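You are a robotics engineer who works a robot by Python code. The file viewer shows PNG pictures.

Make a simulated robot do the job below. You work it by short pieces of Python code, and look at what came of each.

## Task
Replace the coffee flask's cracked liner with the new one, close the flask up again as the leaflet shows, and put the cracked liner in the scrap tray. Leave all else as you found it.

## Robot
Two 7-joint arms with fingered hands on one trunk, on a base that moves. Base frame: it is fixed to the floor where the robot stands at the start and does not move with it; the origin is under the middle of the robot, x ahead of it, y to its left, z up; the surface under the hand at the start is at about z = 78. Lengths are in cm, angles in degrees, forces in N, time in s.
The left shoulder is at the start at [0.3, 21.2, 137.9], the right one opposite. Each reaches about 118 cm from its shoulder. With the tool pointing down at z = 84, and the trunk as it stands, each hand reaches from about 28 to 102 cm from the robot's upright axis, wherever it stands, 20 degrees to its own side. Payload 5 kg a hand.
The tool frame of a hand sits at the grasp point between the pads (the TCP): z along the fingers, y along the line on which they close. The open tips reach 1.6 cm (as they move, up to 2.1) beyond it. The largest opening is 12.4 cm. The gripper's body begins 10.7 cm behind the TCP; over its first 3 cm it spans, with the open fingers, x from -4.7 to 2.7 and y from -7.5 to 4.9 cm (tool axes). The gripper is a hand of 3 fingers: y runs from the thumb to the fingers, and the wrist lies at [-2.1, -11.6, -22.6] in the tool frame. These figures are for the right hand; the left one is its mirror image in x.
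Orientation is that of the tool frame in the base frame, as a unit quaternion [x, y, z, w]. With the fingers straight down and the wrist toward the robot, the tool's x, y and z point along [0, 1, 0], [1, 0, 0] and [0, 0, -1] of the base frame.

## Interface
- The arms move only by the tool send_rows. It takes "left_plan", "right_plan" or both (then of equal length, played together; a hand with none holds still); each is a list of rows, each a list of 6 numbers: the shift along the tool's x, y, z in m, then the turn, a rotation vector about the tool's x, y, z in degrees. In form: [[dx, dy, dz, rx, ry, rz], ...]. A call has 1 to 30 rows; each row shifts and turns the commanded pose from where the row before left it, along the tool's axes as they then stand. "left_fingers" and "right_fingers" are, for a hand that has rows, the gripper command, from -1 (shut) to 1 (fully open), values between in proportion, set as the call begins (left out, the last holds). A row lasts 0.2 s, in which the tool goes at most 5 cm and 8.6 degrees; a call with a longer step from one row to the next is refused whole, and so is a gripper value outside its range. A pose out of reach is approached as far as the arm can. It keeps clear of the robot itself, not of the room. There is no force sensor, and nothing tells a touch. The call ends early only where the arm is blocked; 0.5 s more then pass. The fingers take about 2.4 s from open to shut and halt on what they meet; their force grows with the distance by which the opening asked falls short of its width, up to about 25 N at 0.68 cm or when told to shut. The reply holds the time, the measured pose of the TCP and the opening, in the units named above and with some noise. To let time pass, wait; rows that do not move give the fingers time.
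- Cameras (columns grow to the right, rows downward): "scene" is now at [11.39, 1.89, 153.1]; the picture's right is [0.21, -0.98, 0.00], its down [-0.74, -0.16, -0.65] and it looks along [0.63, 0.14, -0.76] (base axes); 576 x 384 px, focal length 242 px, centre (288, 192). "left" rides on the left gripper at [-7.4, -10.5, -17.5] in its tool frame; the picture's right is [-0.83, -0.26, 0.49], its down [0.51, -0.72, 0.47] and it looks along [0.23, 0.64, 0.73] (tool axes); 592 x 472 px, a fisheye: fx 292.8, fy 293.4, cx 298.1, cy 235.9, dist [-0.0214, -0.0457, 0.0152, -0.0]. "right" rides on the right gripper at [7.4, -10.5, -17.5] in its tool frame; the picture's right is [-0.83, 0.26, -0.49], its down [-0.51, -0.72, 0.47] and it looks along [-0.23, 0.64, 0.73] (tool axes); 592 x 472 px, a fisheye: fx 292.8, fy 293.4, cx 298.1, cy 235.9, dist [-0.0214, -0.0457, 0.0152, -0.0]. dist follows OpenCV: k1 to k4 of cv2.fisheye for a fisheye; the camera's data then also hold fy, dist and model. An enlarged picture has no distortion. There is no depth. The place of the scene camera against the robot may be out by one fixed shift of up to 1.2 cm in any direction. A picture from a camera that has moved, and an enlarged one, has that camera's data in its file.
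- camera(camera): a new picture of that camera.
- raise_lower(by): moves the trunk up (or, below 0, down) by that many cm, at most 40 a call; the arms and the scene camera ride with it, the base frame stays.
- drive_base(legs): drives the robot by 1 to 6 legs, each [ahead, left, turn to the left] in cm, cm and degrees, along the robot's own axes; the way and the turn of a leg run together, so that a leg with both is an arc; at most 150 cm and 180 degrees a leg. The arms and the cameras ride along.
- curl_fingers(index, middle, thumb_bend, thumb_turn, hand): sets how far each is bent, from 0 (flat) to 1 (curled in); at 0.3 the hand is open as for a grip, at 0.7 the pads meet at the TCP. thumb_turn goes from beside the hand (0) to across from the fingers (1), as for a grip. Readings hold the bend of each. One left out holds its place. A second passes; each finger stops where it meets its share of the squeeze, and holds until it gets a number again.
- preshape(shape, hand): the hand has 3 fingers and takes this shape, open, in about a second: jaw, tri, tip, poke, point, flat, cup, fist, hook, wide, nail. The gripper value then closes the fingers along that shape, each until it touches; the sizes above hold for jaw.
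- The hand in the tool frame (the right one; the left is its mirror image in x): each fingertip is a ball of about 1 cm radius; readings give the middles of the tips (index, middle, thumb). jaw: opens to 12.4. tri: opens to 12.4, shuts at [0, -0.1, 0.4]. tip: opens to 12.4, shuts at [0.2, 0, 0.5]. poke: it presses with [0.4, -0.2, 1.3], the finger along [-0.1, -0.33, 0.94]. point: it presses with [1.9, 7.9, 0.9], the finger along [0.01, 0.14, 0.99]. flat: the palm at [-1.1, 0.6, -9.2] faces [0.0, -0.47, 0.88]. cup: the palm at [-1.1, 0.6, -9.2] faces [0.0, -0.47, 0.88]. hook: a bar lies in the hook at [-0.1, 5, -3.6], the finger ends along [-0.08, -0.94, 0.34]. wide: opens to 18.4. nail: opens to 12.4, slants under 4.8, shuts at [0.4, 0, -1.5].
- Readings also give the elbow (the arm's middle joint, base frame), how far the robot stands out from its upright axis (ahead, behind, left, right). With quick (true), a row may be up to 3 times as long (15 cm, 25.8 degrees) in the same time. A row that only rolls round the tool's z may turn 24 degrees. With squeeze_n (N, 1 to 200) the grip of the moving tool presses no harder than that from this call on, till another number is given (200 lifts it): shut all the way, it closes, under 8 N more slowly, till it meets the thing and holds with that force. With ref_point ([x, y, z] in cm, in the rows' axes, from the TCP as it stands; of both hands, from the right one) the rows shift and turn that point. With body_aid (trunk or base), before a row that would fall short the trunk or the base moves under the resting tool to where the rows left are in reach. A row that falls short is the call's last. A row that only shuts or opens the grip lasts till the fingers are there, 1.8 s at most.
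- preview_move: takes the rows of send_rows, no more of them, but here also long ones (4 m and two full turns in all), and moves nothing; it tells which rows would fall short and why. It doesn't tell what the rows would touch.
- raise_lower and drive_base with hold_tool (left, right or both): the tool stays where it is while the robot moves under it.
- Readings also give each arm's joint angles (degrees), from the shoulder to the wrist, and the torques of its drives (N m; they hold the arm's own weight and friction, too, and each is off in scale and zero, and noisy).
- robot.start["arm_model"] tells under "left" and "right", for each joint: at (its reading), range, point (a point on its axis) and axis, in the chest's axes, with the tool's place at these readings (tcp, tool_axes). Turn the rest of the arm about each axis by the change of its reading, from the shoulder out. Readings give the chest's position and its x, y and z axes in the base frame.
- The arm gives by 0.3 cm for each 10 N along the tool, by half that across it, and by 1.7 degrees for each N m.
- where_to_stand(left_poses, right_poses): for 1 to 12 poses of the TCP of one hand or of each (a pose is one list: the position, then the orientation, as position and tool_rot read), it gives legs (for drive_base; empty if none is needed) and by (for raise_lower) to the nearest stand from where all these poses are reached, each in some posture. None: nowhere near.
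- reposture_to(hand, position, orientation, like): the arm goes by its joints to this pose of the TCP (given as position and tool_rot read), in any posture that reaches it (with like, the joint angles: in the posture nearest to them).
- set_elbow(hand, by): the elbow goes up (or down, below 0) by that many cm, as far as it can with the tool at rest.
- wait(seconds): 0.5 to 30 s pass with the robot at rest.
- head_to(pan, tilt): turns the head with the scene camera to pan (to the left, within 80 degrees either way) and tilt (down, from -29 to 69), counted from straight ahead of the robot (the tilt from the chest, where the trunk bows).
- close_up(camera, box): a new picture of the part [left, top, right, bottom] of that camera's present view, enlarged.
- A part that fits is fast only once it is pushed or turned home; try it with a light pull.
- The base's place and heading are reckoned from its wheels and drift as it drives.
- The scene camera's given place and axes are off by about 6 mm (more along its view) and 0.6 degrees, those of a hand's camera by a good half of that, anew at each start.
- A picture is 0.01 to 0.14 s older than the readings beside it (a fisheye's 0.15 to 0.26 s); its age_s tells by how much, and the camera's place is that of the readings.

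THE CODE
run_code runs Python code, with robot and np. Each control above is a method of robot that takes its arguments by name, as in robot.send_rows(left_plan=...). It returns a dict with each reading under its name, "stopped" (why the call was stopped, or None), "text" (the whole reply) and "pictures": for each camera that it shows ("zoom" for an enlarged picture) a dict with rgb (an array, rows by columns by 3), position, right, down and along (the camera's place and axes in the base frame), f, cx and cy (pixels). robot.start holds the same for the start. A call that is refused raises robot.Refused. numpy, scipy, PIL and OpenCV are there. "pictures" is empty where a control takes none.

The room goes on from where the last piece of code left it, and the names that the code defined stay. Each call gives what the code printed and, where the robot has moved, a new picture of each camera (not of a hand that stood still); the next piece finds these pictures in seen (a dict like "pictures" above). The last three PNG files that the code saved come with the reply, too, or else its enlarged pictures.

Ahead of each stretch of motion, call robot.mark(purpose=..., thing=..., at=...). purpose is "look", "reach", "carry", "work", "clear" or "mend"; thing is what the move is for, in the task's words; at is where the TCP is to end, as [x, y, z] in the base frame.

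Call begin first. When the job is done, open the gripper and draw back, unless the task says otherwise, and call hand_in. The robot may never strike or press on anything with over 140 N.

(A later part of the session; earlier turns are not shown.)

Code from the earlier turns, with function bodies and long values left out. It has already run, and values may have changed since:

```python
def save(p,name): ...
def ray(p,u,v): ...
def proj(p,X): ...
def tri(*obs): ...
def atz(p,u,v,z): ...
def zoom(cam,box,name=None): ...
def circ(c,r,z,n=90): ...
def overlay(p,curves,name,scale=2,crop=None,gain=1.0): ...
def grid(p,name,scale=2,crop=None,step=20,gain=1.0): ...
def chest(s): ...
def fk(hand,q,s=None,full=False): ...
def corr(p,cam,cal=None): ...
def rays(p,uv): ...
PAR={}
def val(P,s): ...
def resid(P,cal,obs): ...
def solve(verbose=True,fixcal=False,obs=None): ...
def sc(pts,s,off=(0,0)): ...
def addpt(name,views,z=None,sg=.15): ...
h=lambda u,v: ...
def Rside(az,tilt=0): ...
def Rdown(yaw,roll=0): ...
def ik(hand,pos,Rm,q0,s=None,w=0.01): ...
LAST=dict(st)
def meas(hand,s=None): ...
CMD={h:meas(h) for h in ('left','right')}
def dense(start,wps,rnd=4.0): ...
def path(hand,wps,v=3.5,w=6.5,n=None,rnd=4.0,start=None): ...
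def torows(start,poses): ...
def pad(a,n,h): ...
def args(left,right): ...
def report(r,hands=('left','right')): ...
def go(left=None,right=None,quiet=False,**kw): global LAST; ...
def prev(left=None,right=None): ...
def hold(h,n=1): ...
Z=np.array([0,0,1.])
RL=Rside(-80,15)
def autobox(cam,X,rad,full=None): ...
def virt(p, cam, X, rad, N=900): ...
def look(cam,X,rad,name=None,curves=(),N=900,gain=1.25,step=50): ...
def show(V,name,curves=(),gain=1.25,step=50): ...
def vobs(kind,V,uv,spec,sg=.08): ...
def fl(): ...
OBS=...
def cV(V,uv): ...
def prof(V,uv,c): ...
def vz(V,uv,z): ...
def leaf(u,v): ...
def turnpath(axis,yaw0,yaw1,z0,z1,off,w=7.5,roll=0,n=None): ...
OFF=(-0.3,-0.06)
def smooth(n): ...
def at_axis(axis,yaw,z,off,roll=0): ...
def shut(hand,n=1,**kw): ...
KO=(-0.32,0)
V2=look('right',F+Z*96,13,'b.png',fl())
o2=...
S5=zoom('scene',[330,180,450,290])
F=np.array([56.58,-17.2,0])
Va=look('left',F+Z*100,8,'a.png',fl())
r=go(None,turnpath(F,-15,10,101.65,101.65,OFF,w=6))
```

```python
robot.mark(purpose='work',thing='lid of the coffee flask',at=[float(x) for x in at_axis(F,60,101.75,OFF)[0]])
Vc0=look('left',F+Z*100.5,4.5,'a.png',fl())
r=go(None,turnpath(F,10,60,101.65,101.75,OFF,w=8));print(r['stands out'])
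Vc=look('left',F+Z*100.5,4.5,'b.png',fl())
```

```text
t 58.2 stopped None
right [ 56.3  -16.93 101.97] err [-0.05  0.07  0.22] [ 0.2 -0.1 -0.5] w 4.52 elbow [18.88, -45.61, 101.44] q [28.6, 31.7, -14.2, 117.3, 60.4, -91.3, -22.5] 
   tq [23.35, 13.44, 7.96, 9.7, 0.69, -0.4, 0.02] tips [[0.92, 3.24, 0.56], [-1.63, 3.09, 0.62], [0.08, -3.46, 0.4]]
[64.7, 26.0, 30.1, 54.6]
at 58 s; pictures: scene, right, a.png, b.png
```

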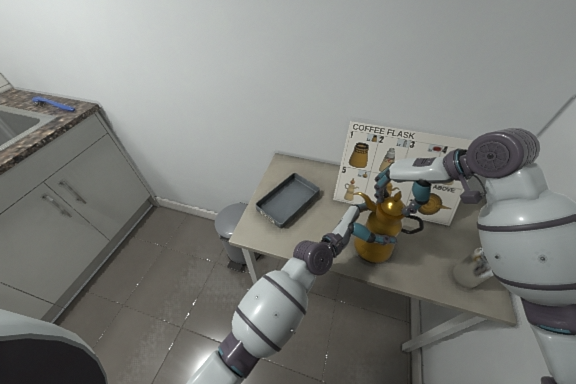

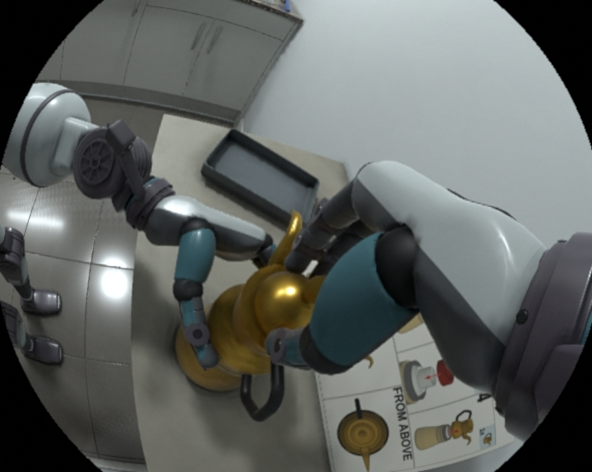

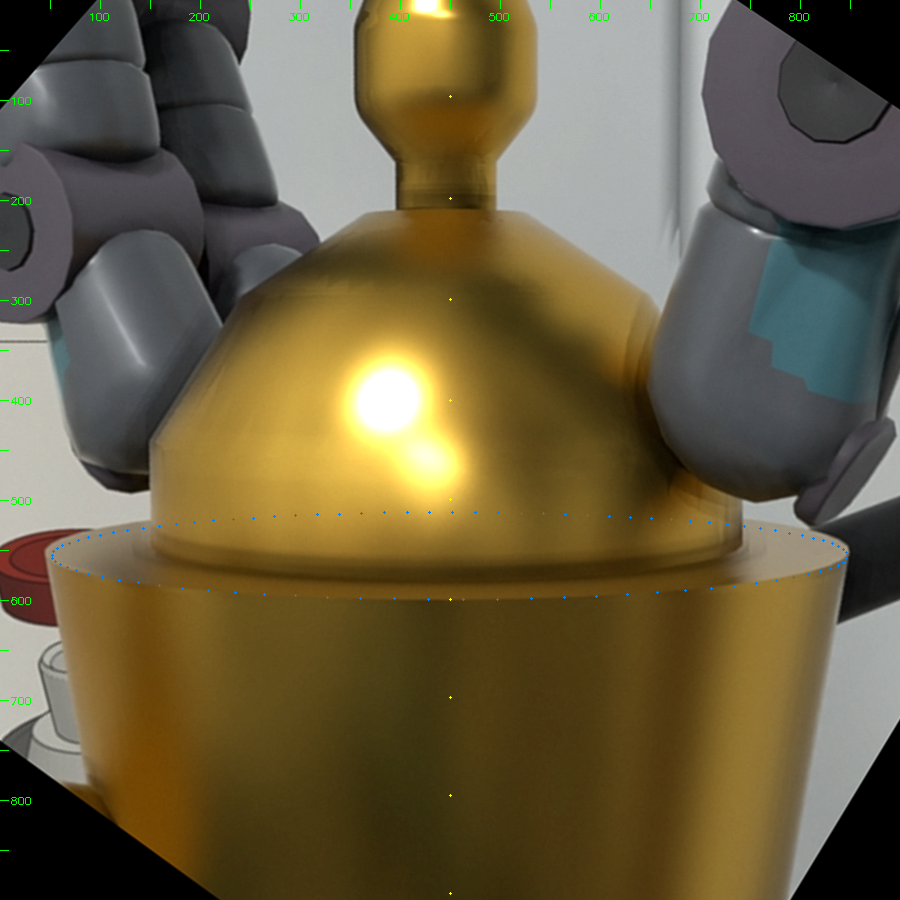

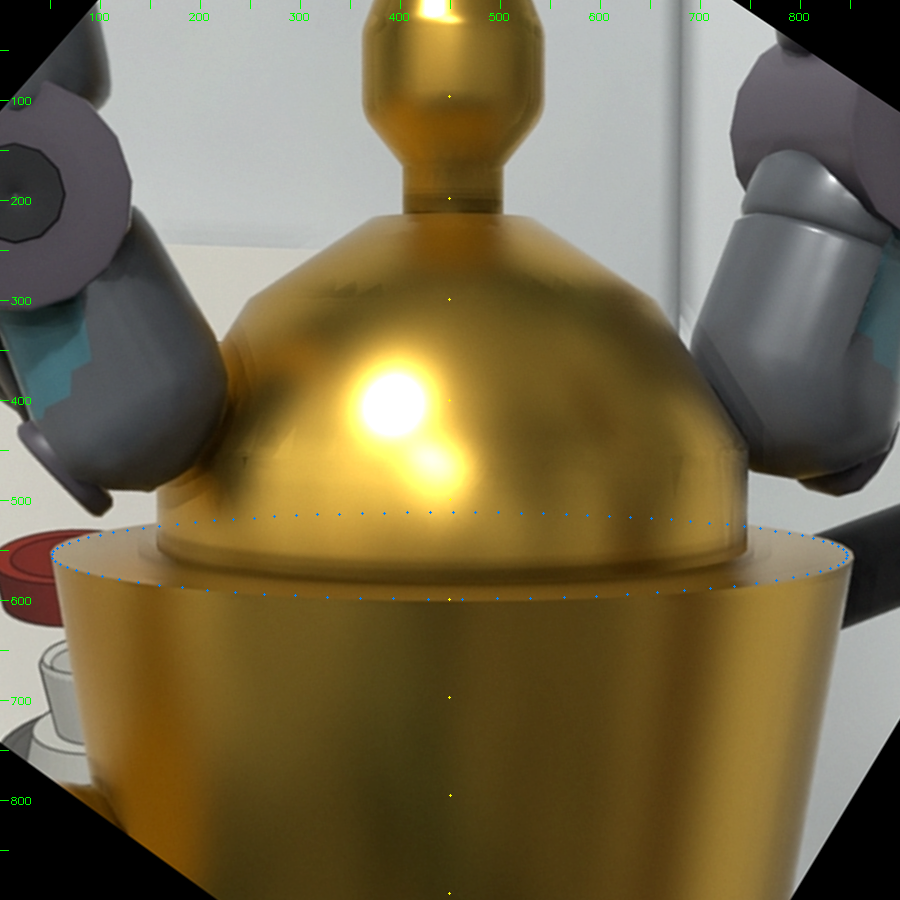

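```python
F=np.array([56.55,-17.15,0])
pr=[at_axis(F,60,101.9,OFF)]*1
for s in smooth(11): pr.append(at_axis(F,60+(-10-60)*s,101.9+(104.45-101.9)*np.clip(s/.4,0,1),KO))
robot.mark(purpose='reach',thing='lid of the coffee flask',at=[float(x) for x in pr[-1][0]])
r=go(None,pr,right_fingers=-0.15,quiet=True)
r=go(None,hold('right',4),right_fingers=-1)
robot.mark(purpose='work',thing='lid of the coffee flask',at=[float(x) for x in at_axis(F,-10,105,KO)[0]])
r=go(None,path('right',[at_axis(F,-10,105.0,KO)],n=2))
Vd=look('left',F+Z*101.5,6,'a.png',fl())
```

```text
t 63.6 stopped None
right [ 56.33 -16.75 104.35] err [-0.28  0.08 -0.1 ] [-0.1 -0.2  0. ] w 0.38 elbow [19.11, -36.67, 96.47] q [26.7, 20.5, -19.0, 129.6, 7.7, -108.9, 34.7] 
   tq [29.11, 5.86, 8.56, 11.91, -1.24, 1.82, 0.22] tips [[0.9, 1.38, 0.52], [-1.58, 0.67, 0.35], [0.06, -1.38, 0.35]]
t 64.4 stopped None
right [ 56.53 -16.88 104.66] err [-0.08 -0.05 -0.34] [-0.2 -0.1  0. ] w 0.3 elbow [19.14, -36.44, 96.59] q [27.1, 20.4, -18.9, 129.7, 7.8, -109.4, 34.6] 
   tq [34.44, 4.43, 9.85, 15.61, -1.15, 2.88, 0.33] tips [[0.9, 1.38, 0.52], [-1.47, 0.7, 0.43], [0.06, -1.38, 0.35]]
at 64 s; pictures: scene, right, a.png
```

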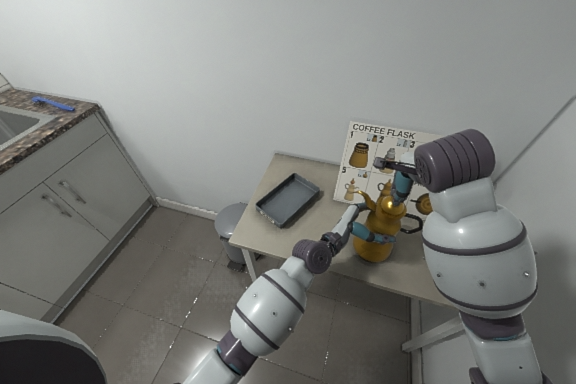

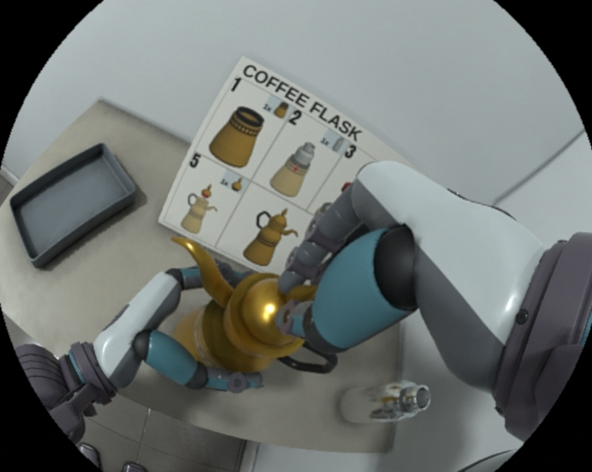

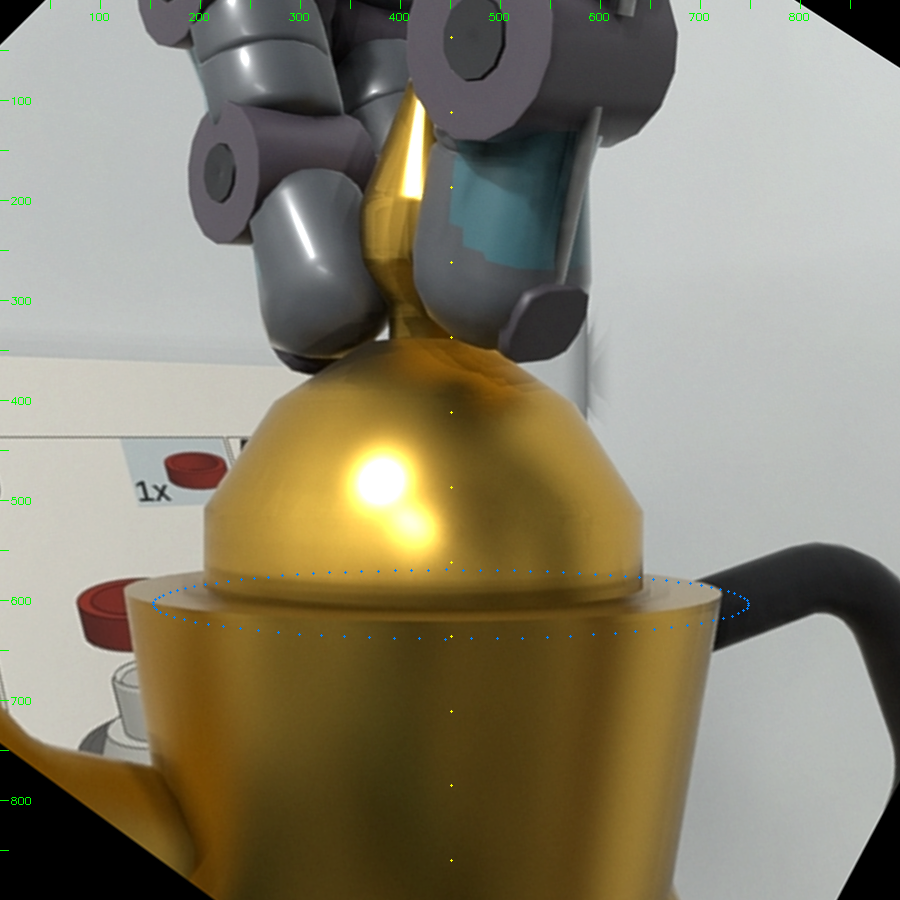

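```python
robot.mark(purpose='work',thing='lid of the coffee flask',at=[float(x) for x in at_axis(F,35,104.8,KO)[0]])
r=go(None,turnpath(F,-10,35,104.9,104.8,KO,w=7))
report(r,['left'])
Vd=look('left',F+Z*101.5,6,'a.png',fl())
```

```text
t 66.6 stopped None
right [ 56.22 -16.9  104.46] err [-0.15 -0.01 -0.34] [ 0.2 -0.1 -0.3] w 0.16 elbow [18.38, -43.85, 99.52] q [27.0, 29.0, -12.8, 125.1, 43.5, -94.4, 1.0] 
   tq [32.51, 11.66, 13.12, 13.37, -0.59, 2.31, -0.05] tips [[0.98, 1.35, 0.6], [-1.56, 0.58, 0.26], [0.35, -1.01, 0.36]]
t 66.6 stopped None
left [ 56.63 -17.99  91.71] err [-0.12  0.11 -0.14] [0.  0.3 0.4] w 8.27 elbow [2.01, 22.45, 90.08] q [5.0, 3.7, -27.2, 101.6, 47.4, -21.0, 40.8] 
   tq [13.74, -11.42, -1.6, 19.31, -0.33, 0.45, -0.51] tips [[-0.93, 5.01, 0.48], [1.62, 5.15, 0.57], [-0.03, -5.09, 0.42]]
at 67 s; pictures: scene, right, a.png
```

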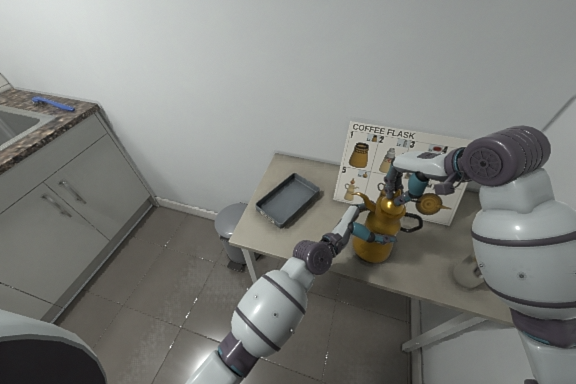

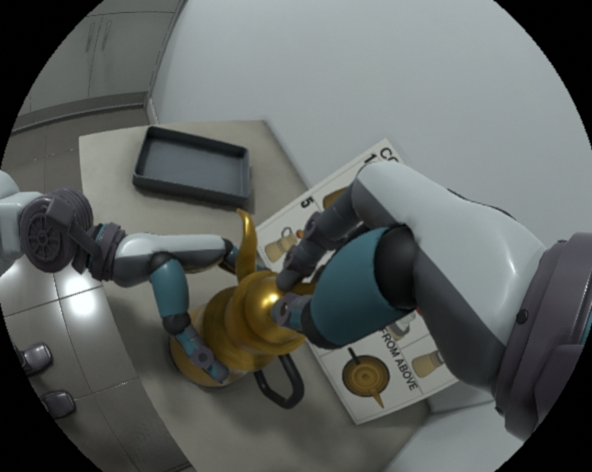

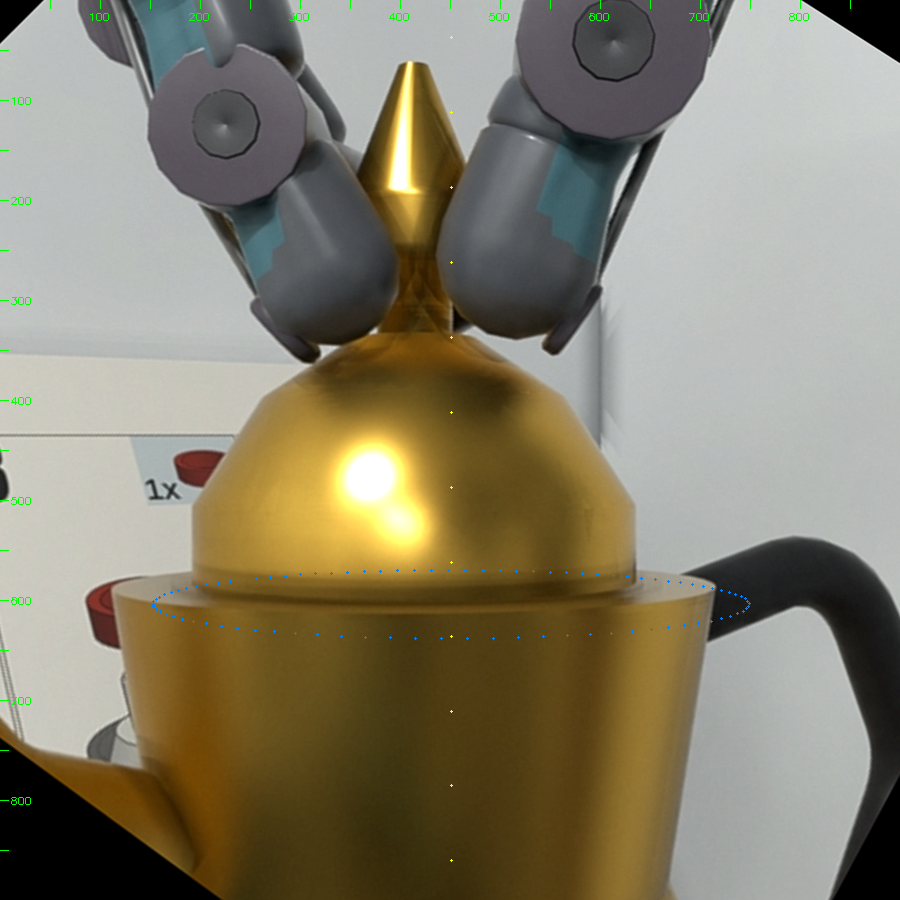

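```python
F=np.array([56.7,-17.1,0])
pr=[at_axis(F,35,104.45,KO)]*2+turnpath(F,35,-18,104.45,104.45,KO,w=8)
robot.mark(purpose='reach',thing='upper part of the coffee flask',at=[float(x) for x in pr[-1][0]])
r=go(hold('left',1),pr,left_fingers=1,right_fingers=-0.3)
PAR.update(fx=F[0],fy=F[1])
Va=look('left',F+Z*100,8,'a.png',fl())
V2=look('right',F+Z*94,13,'b.png',fl())
V5=look('left',F+Z*82,9,'c.png',fl(),gain=1.5)
```

```text
t 69.2 stopped None
left [ 56.67 -17.98  91.9 ] err [-0.08  0.12  0.05] [0.1 0.1 0.1] w 12.38 elbow [2.26, 23.18, 90.19] q [5.3, 4.4, -27.8, 101.5, 48.2, -20.5, 40.4] 
   tq [16.25, -11.07, -1.93, 18.91, 0.03, 1.16, 0.02] tips [[-0.91, 7.08, 0.43], [1.56, 7.14, 0.53], [-0.03, -7.28, 0.24]]
right [ 56.56 -16.74 104.37] err [-0.24  0.06 -0.08] [0.3 0.2 0. ] w 4.43 elbow [19.95, -35.11, 96.39] q [27.8, 18.6, -20.3, 128.8, 2.5, -112.9, 39.9] 
   tq [27.59, 5.61, 6.93, 11.35, -0.88, 1.12, 0.1] tips [[0.8, 3.2, 0.51], [-1.56, 3.11, 0.48], [-0.04, -3.25, 0.35]]
at 69 s; pictures: scene, right, left, a.png, b.png, c.png
```

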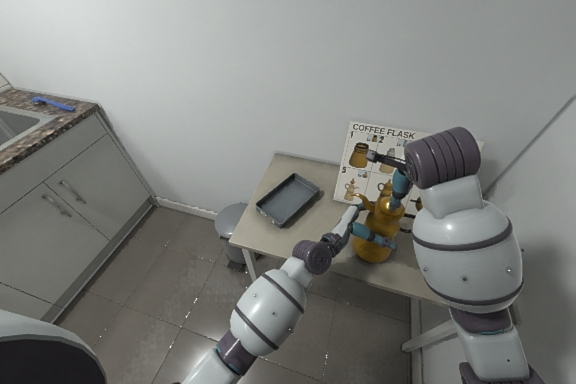

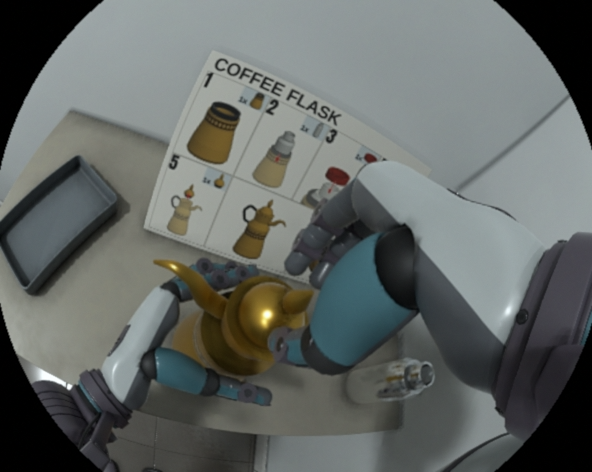

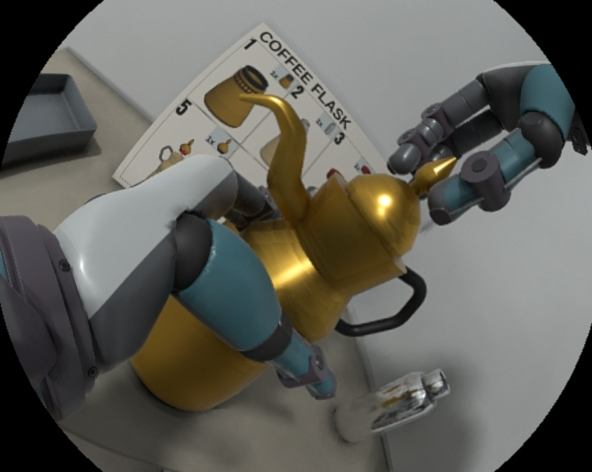

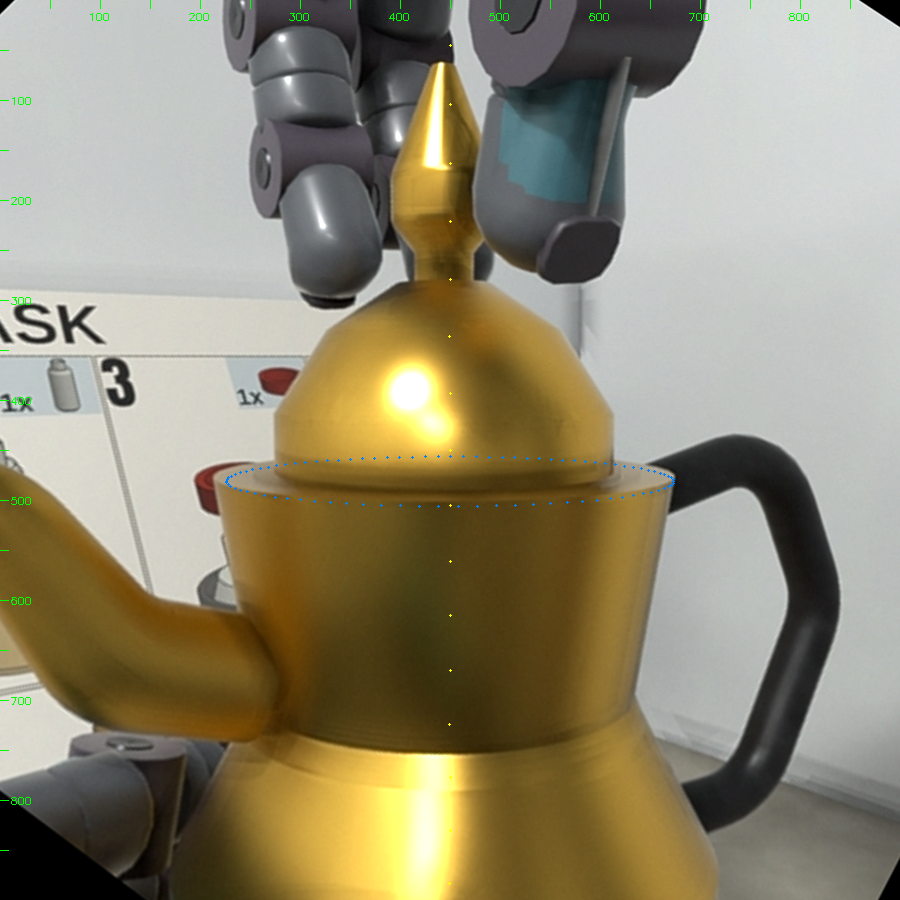

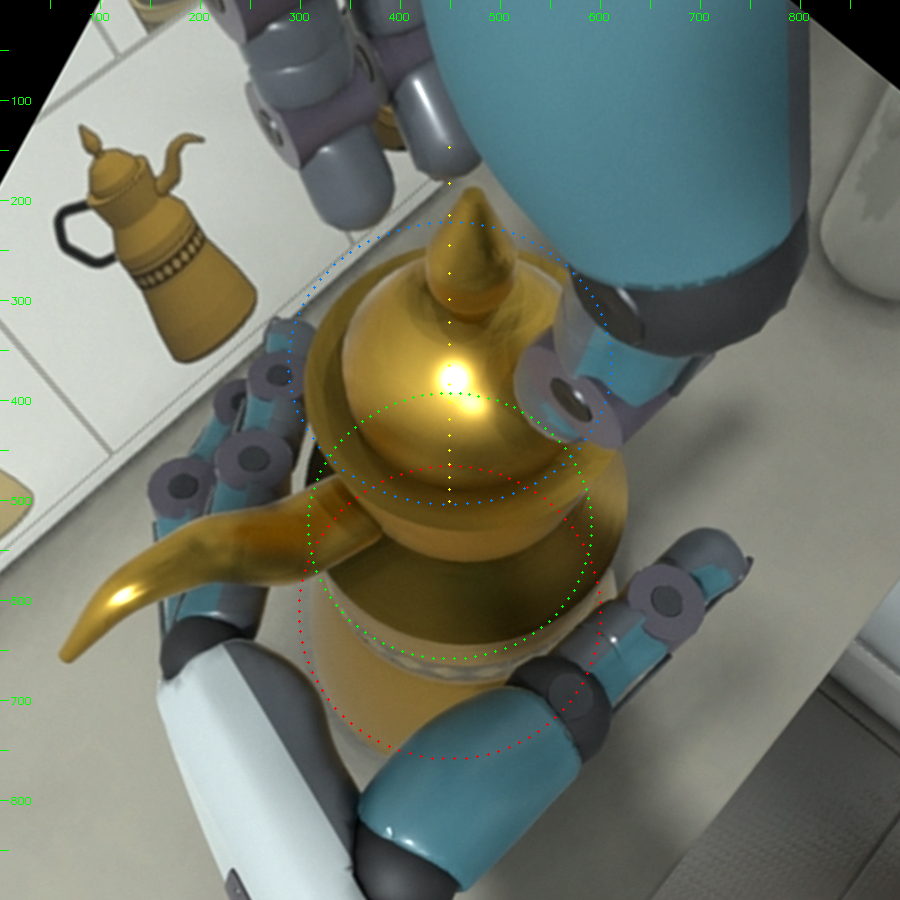

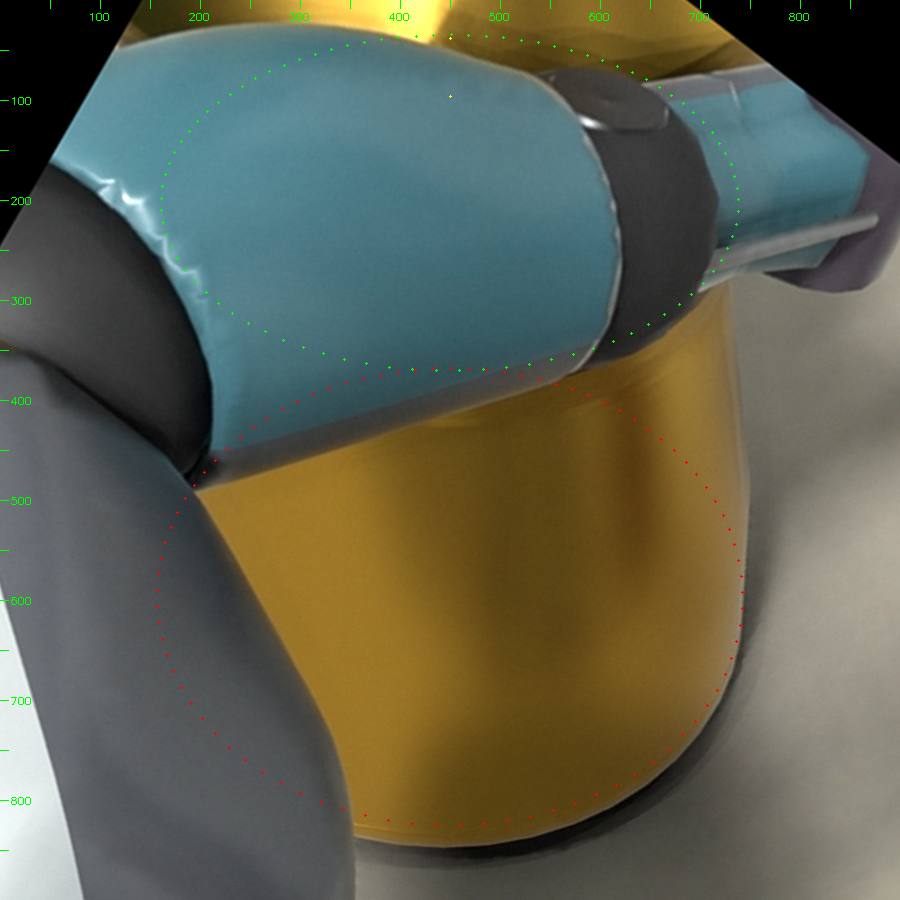

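```python
def tipsW(hand,s=None):
    s=s or LAST;p,M=meas(hand,s);return p+np.array(s[hand+'_fingertips'])@M.T
print(proj(V2,tipsW('right')).round(),proj(Va,tipsW('right')).round(),proj(V2,tipsW('left')).round())
PAR.update(hx=56.6,hy=-16.6,htip=106.5,hzr=99.7,hzs=92.9)
T=tipsW('right');TL=tipsW('left')
o3=[vobs('pt',Va,[(442,63)],('hx','hy','htip'),.05),vobs('pt',V2,[(473,194)],('hx','hy','htip'),.05),
vobs('cyl',Va,[(214,478),(675,478)],('hx','hy','frr')),vobs('circ',Va,[(445,503),(300,497),(590,497)],('hx','hy','hzr','frr')),
vobs('circ',V2,[(305,380),(470,531),(380,505),(560,505),(380,262)],('hx','hy','hzr','frr')),
vobs('cyl',Va,[(170,880),(719,880)],('hx','hy','frs')),vobs('circ',V2,[(470,645),(380,622),(560,617),(628,495)],('hx','hy','hzs','frs')),
vobs('circ',V5,[(445,847),(560,826),(660,772),(725,690),(370,838)],('hx','hy',('zt',.3),'frb'),.1),
vobs('pt',V2,[(351,190)],tuple(float(x) for x in T[0]),.1),vobs('pt',V2,[(446,142)],tuple(float(x) for x in T[1]),.12),
vobs('pt',V2,[(707,560)],tuple(float(x) for x in TL[2]),.2),
vobs('pt',Va,[(335,252)],tuple(float(x) for x in T[0]),.15)]
OBS+=o3
solve()
```

```text
[[329. 179.]
 [424. 132.]
 [541. 376.]] [[332. 244.]
 [443. 248.]
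 [540. 191.]] [[278. 339.]
 [283. 381.]
 [690. 556.]]
frb=6.25±0.05, frband=4.70±0.05, frr=3.88±0.02, frs=4.74±0.03, ftip=106.45±0.11, fx=56.54±0.09, fy=-17.73±0.06, fzb=88.64±0.12, fzr=99.73±0.12, fzs=92.94±0.11, htip=106.68±0.10, hx=56.15±0.09, hy=-16.50±0.07, hzr=99.83±0.12, hzs=93.19±0.31, lBLx=73.55±0.17, lBLy=-1.76±0.13, lBRx=70.03±0.20, lBRy=-43.73±0.14, lTLx=88.42±0.25, lTLy=-3.10±0.13, lTLz=104.66±0.19, lTRx=84.66±0.44, lTRy=-44.79±0.19, lTRz=104.76±0.26, lm1x=79.49±0.19, lm1y=-13.45±0.13, lm1z=90.58±0.22, lm2x=73.13±0.18, lm2y=-12.69±0.11, lm2z=79.18±0.25, lm3x=78.70±0.20, lm3y=-23.44±0.13, lm3z=90.69±0.21, nrb=3.49±0.03, nri=1.70±0.03, nro=2.00±0.03, nrs=2.89±0.03, nx=51.32±0.11, ny=-44.24±0.06, nzs=92.31±0.17, nzt=94.68±0.16, spx=61.54±0.23, spy=-27.48±0.13, spz=98.88±0.24, tAx=82.72±0.49, tAy=15.34±0.32, tAz=81.12±0.76, tBx=75.83±0.37, tBy=3.80±0.25, tBz=81.40±0.67, tCx=56.55±0.27, tCy=14.97±0.26, tCz=81.46±0.49, tDx=63.03±0.28, tDy=26.29±0.33, tDz=81.69±0.51, zt=78.47±0.18
{'scene': [0.32, 0.26, 0.32, 0.52, -0.69, 0.34], 'right': [0.26, -0.38, -0.24, 0.19, 0.22, -0.27], 'left': [0.21, 0.17, -0.68, 0.09, -0.47, 0.09]}
rms cm [0.04, 0.06, 0.02, 0.04, 0.06, 0.06, 0.07, 0.03, 0.06, 0.04, 0.05, 0.05, 0.04, 0.16, 0.05, 0.04, 0.05, 0.06, 0.01, 0.07, 0.07, 0.02, 0.02, 0.04, 0.04, 0.05, 0.17, 0.02, 0.09, 0.11, 0.04, 0.04, 0.07, 0.01, 0.01, 0.01, 0.04, 0.04, 0.13, 0.13, 0.05, 0.05, 0.01, 0.01, 0.0, 0.0, 0.04, 0.03, 0.06, 0.05, 0.05, 0.04, 0.01, 0.05, 0.01, 0.05, 0.09, 0.09, 0.03, 0.02, 0.02, 0.01, 0.04, 0.04, 0.06, 0.03, 0.15, 0.15, 0.16, 0.03]
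at 69 s; pictures: none, as the robot has not moved
```

```python
F=np.array([56.3,-16.62,0]);PAR0=dict(PAR)
LG=F+Z*85+RL[:,2]*0.3
def mdl(c=None):
    c=F if c is None else c
    return [circ(c,PAR['frb'],PAR['zt']+.3),circ(c,PAR['frband'],PAR['fzb']),circ(c,PAR['frr'],PAR['fzr']),np.array([[c[0],c[1],z] for z in range(90,108)])]
robot.mark(purpose='reach',thing='coffee flask body (left hand) and upper part (right hand)',at=[float(x) for x in LG])
r=go(path('left',[(LG,RL)],v=2),path('right',[at_axis(F,-18,104.55,KO)],n=4),quiet=True)
r=go(hold('left',5),hold('right',5),left_fingers=-1,right_fingers=-1)
robot.mark(purpose='work',thing='upper part of the coffee flask',at=[float(x) for x in at_axis(F,60,104.75,KO)[0]])
r=go(None,turnpath(F,-18,60,104.6,104.75,KO,w=8.2));print(r['stands out'])
V4=look('left',F+Z*94,11,'a.png',mdl(),gain=1.4)
```

```text
t 73.8 stopped None
left [ 56.1  -16.8   84.95] err [-0.25  0.11  0.03] [-0.   0.1 -0.3] w 10.28 elbow [1.91, 24.15, 90.05] q [5.0, 5.7, -28.2, 97.4, 45.7, -20.3, 38.5] 
   tq [13.93, -12.23, -1.59, 18.52, -0.14, 1.18, -0.01] tips [[-0.92, 5.96, 0.52], [1.6, 6.57, 0.48], [-0.01, -5.89, 0.48]]
right [ 56.21 -16.2  104.29] err [-0.19  0.12 -0.26] [-0.1  0.1  0. ] w 0.85 elbow [19.76, -34.97, 96.72] q [27.8, 18.5, -21.0, 129.2, 1.8, -113.3, 40.0] 
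   tq [27.23, 3.64, 6.69, 11.6, -0.43, 1.06, 0.24] tips [[0.88, 1.32, 0.35], [-1.6, 0.97, 0.52], [0.09, -1.44, 0.28]]
t 76.8 stopped None
right [ 56.05 -16.46 104.68] err [ 0.03  0.   -0.07] [ 0.  -0.4  0.1] w 0.43 elbow [20.25, -45.57, 101.64] q [30.9, 31.7, -14.3, 118.8, 61.5, -93.8, -20.5] 
   tq [30.45, 10.22, 10.37, 13.06, 1.92, 1.3, 0.36] tips [[0.87, 1.4, 0.53], [-1.72, 0.75, 0.44], [0.19, -1.36, 0.31]]
[64.7, 26.0, 31.9, 54.6]
at 77 s; pictures: scene, right, left, a.png
```

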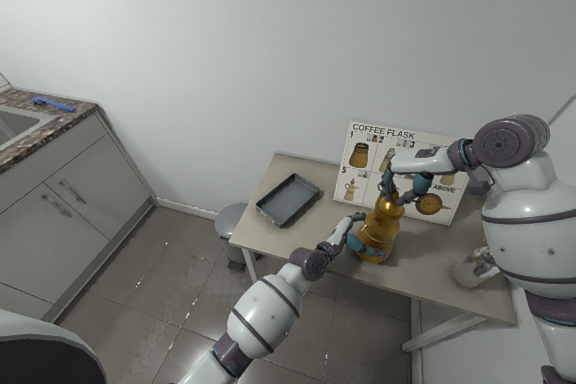

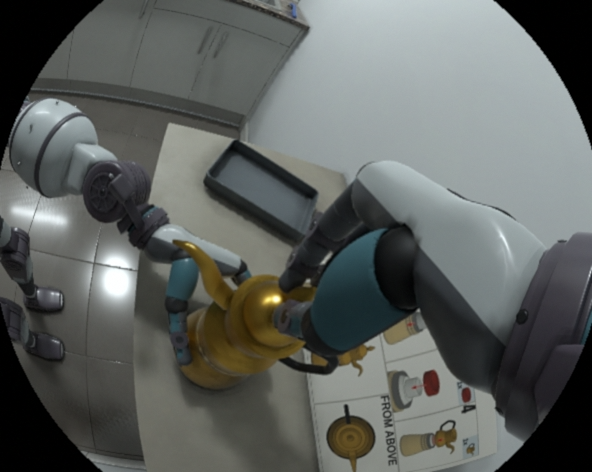

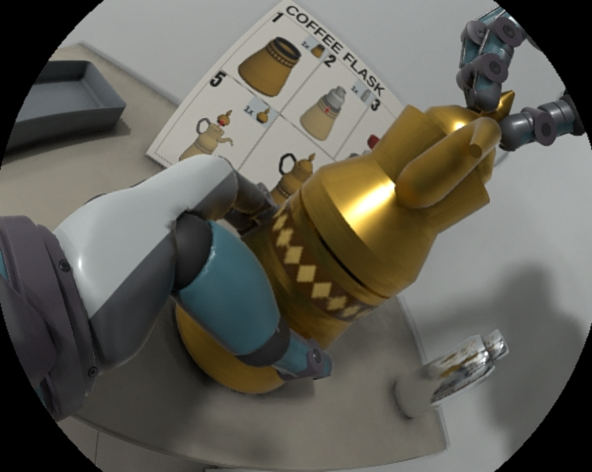

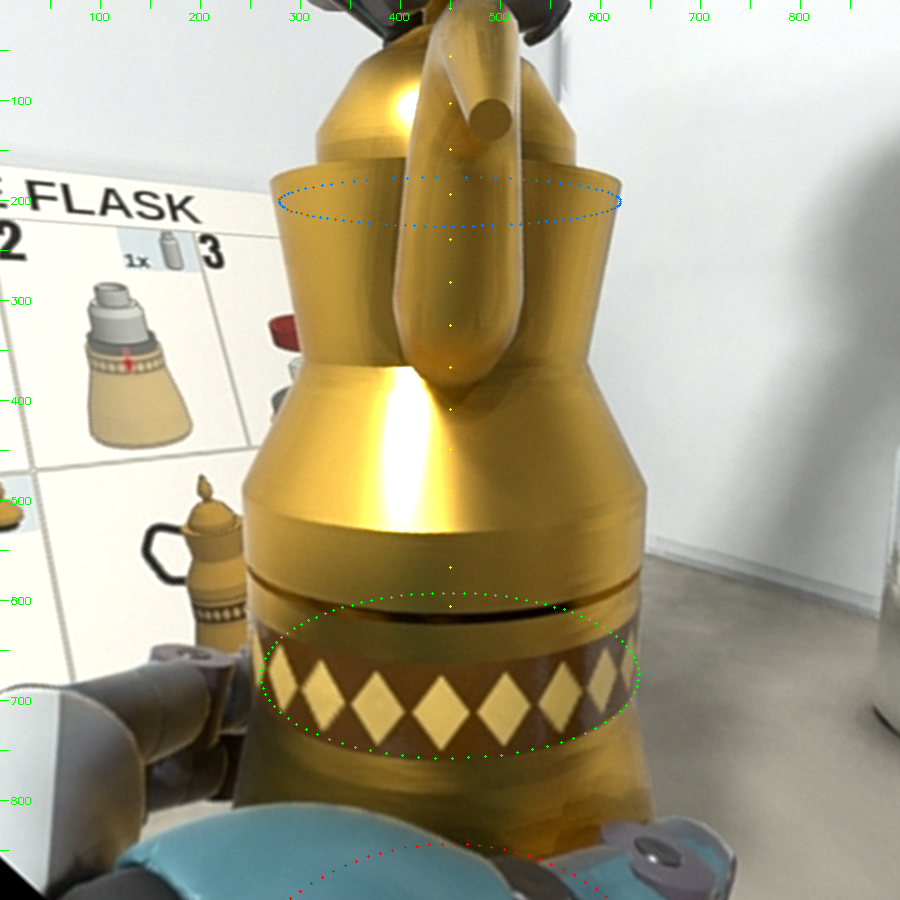

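```python
def gapview(name): return look('left',F+Z*92,7,name,mdl(),gain=1.4)
zk=104.75
robot.mark(purpose='work',thing='upper part of the coffee flask',at=[float(x) for x in at_axis(F,60,zk+.5,KO)[0]])
r=go(None,path('right',[at_axis(F,60,zk+.5,KO)],n=2))
report(r,['left'])
V4=gapview('a.png')
```

```text
t 77.6 stopped None
right [ 55.98 -16.4  104.88] err [-0.04  0.06 -0.37] [ 0.1 -0.  -0. ] w 0.37 elbow [20.53, -45.75, 101.92] q [31.1, 31.7, -14.3, 118.9, 61.6, -94.1, -20.1] 
   tq [36.31, 10.61, 14.16, 15.75, 1.67, 2.32, 0.35] tips [[0.92, 1.38, 0.49], [-1.62, 0.8, 0.47], [0.19, -1.36, 0.31]]
t 77.6 stopped None
left [ 56.28 -16.88  85.32] err [-0.07  0.03  0.4 ] [-0.1 -0.2  0.2] w 10.29 elbow [1.79, 23.9, 90.09] q [4.9, 5.6, -28.2, 97.4, 45.6, -19.8, 38.2] 
   tq [14.1, -10.6, -1.39, 15.74, -0.41, 0.64, -0.18] tips [[-0.92, 5.96, 0.52], [1.6, 6.57, 0.48], [-0.08, -5.79, 0.43]]
at 78 s; pictures: scene, a.png
```

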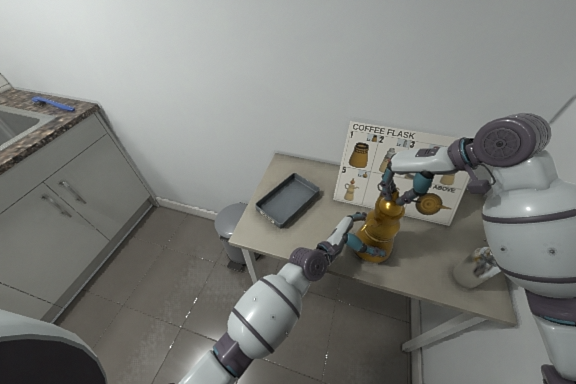

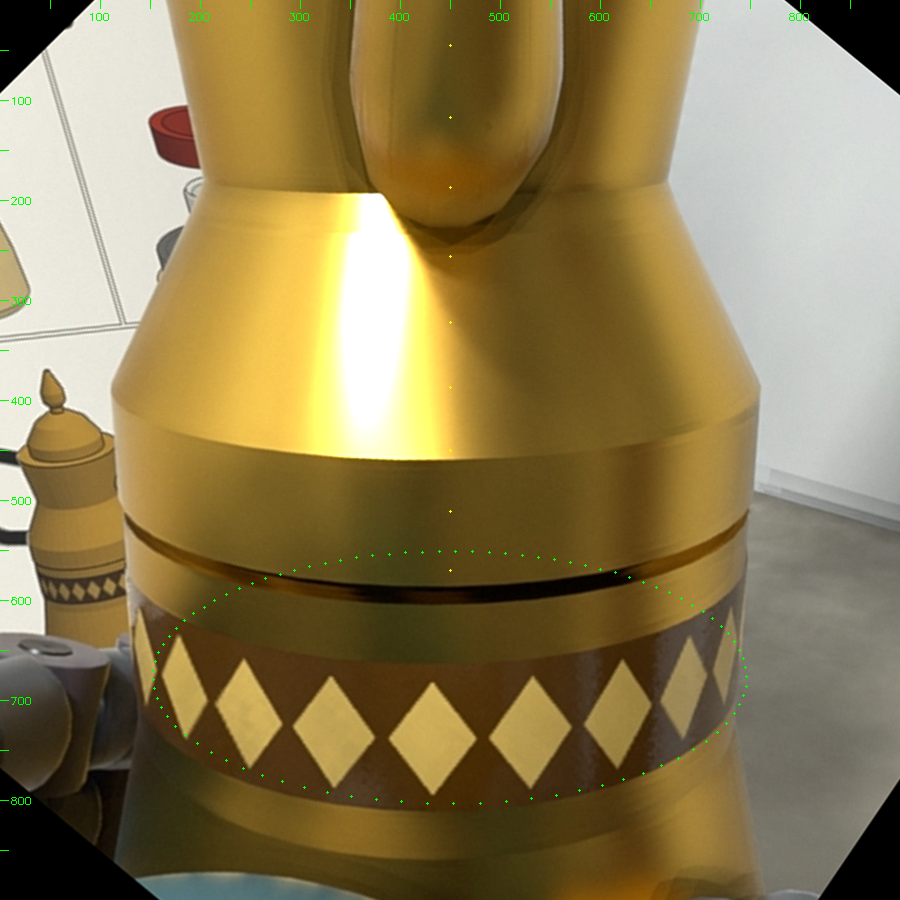

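```python
def yaw_of(h='right'):
    M=CMD[h][1];return float(np.degrees(np.arctan2(M[1,1],M[0,1])))
def unstroke(zk,y0=-18,y1=58,bias=0.4):
    ya=yaw_of()
    robot.mark(purpose='work',thing='upper part of the coffee flask',at=[float(x) for x in at_axis(F,y1,zk+bias,KO)[0]])
    go(None,[at_axis(F,ya,zk,KO)]*2+turnpath(F,ya,y0,zk,zk,KO,w=8.3),right_fingers=-0.5,quiet=True)
    go(None,hold('right',2),right_fingers=-1,quiet=True)
    r=go(None,turnpath(F,y0,y1,zk+.05,zk+.09+bias,KO,w=8.3))
    print('left z',r['left_position'])
    return r
zk=104.6
r=unstroke(zk);V4=gapview('a.png')
V2=look('right',F+Z*94,13,'b.png',mdl())
```

```text
t 85.9 stopped None
right [ 55.87 -16.45 104.7 ] err [-0.16  0.   -0.39] [ 0.2 -0.3 -0.2] w 0.74 elbow [19.94, -45.7, 101.68] q [30.5, 32.1, -14.4, 119.7, 60.4, -93.1, -18.2] 
   tq [34.2, 10.8, 12.9, 13.97, 1.4, 2.21, 0.29] tips [[1.07, 1.23, 0.4], [-1.63, 1.27, 0.41], [0.25, -1.24, 0.29]]
left z [56.18, -16.89, 85.23]
at 86 s; pictures: scene, right, a.png, b.png
```

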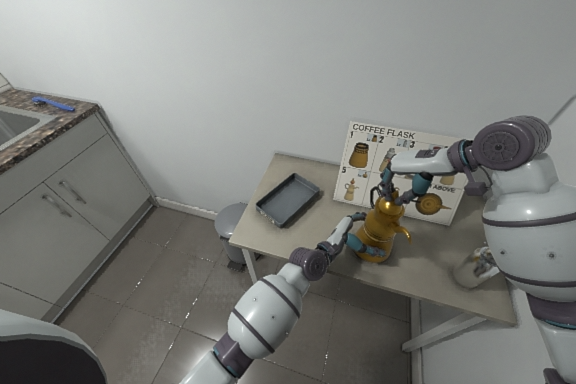

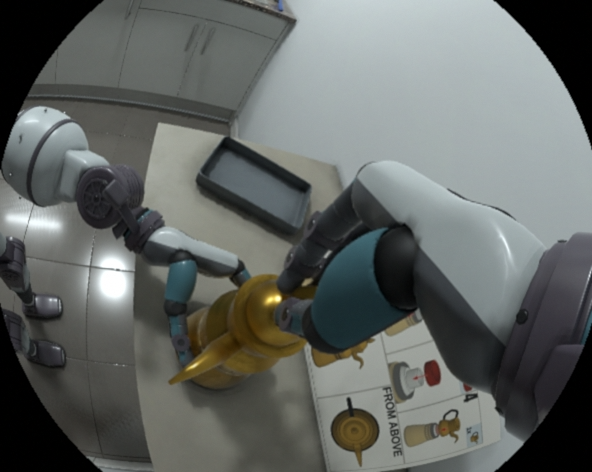

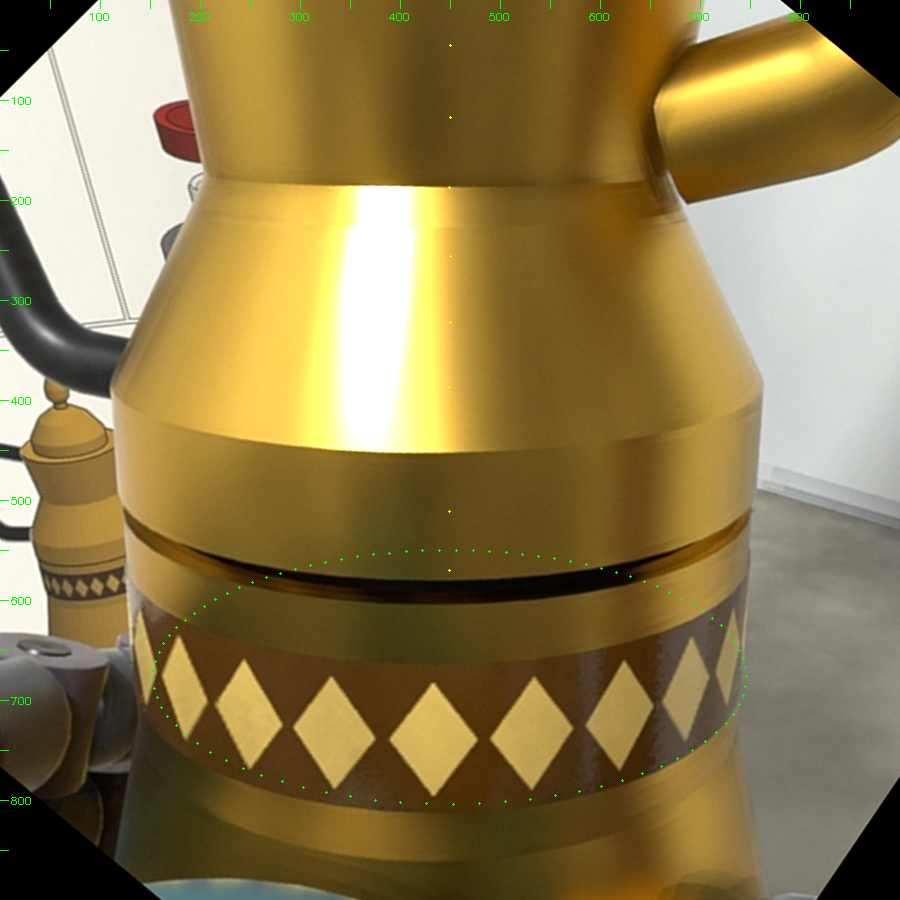

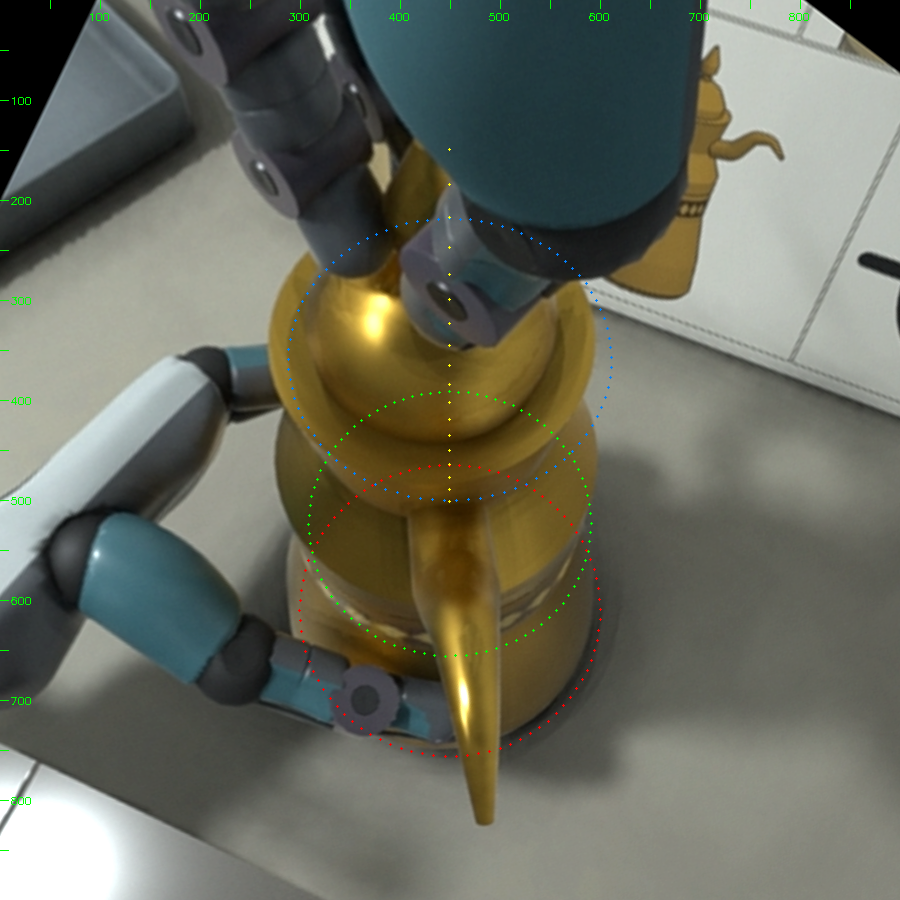

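```python
F=np.array([56.22,-16.55,0])
for i in range(2):
    zk+=0.08
    r=unstroke(zk,bias=0.45)
    V4=gapview('ab'[i]+'.png')
    if r['right_position'][2]-CMD['right'][0][2]>-0.24: print('free?');break
```

```text
t 94.2 stopped None
right [ 55.89 -16.24 104.87] err [-0.06  0.14 -0.35] [ 0.1  0.2 -0.3] w 0.84 elbow [20.2, -46.02, 102.26] q [31.1, 32.4, -15.0, 119.6, 60.6, -93.3, -17.4] 
   tq [35.74, 10.28, 14.47, 14.89, 1.54, 2.76, 0.38] tips [[0.92, 1.45, 0.49], [-1.54, 1.28, 0.35], [0.24, -1.03, 0.2]]
left z [56.35, -16.77, 85.17]
t 101.9 stopped None
right [ 55.79 -16.19 104.86] err [-0.16  0.19 -0.44] [-0.1 -0.1 -0. ] w 0.63 elbow [20.41, -45.75, 102.07] q [31.0, 32.3, -15.1, 119.7, 60.5, -93.3, -17.5] 
   tq [35.22, 10.42, 13.87, 14.35, 1.6, 2.34, 0.37] tips [[0.96, 1.24, 0.46], [-1.59, 1.46, 0.58], [0.28, -1.04, 0.26]]
left z [56.24, -16.8, 85.23]
at 102 s; pictures: scene, a.png, b.png
```

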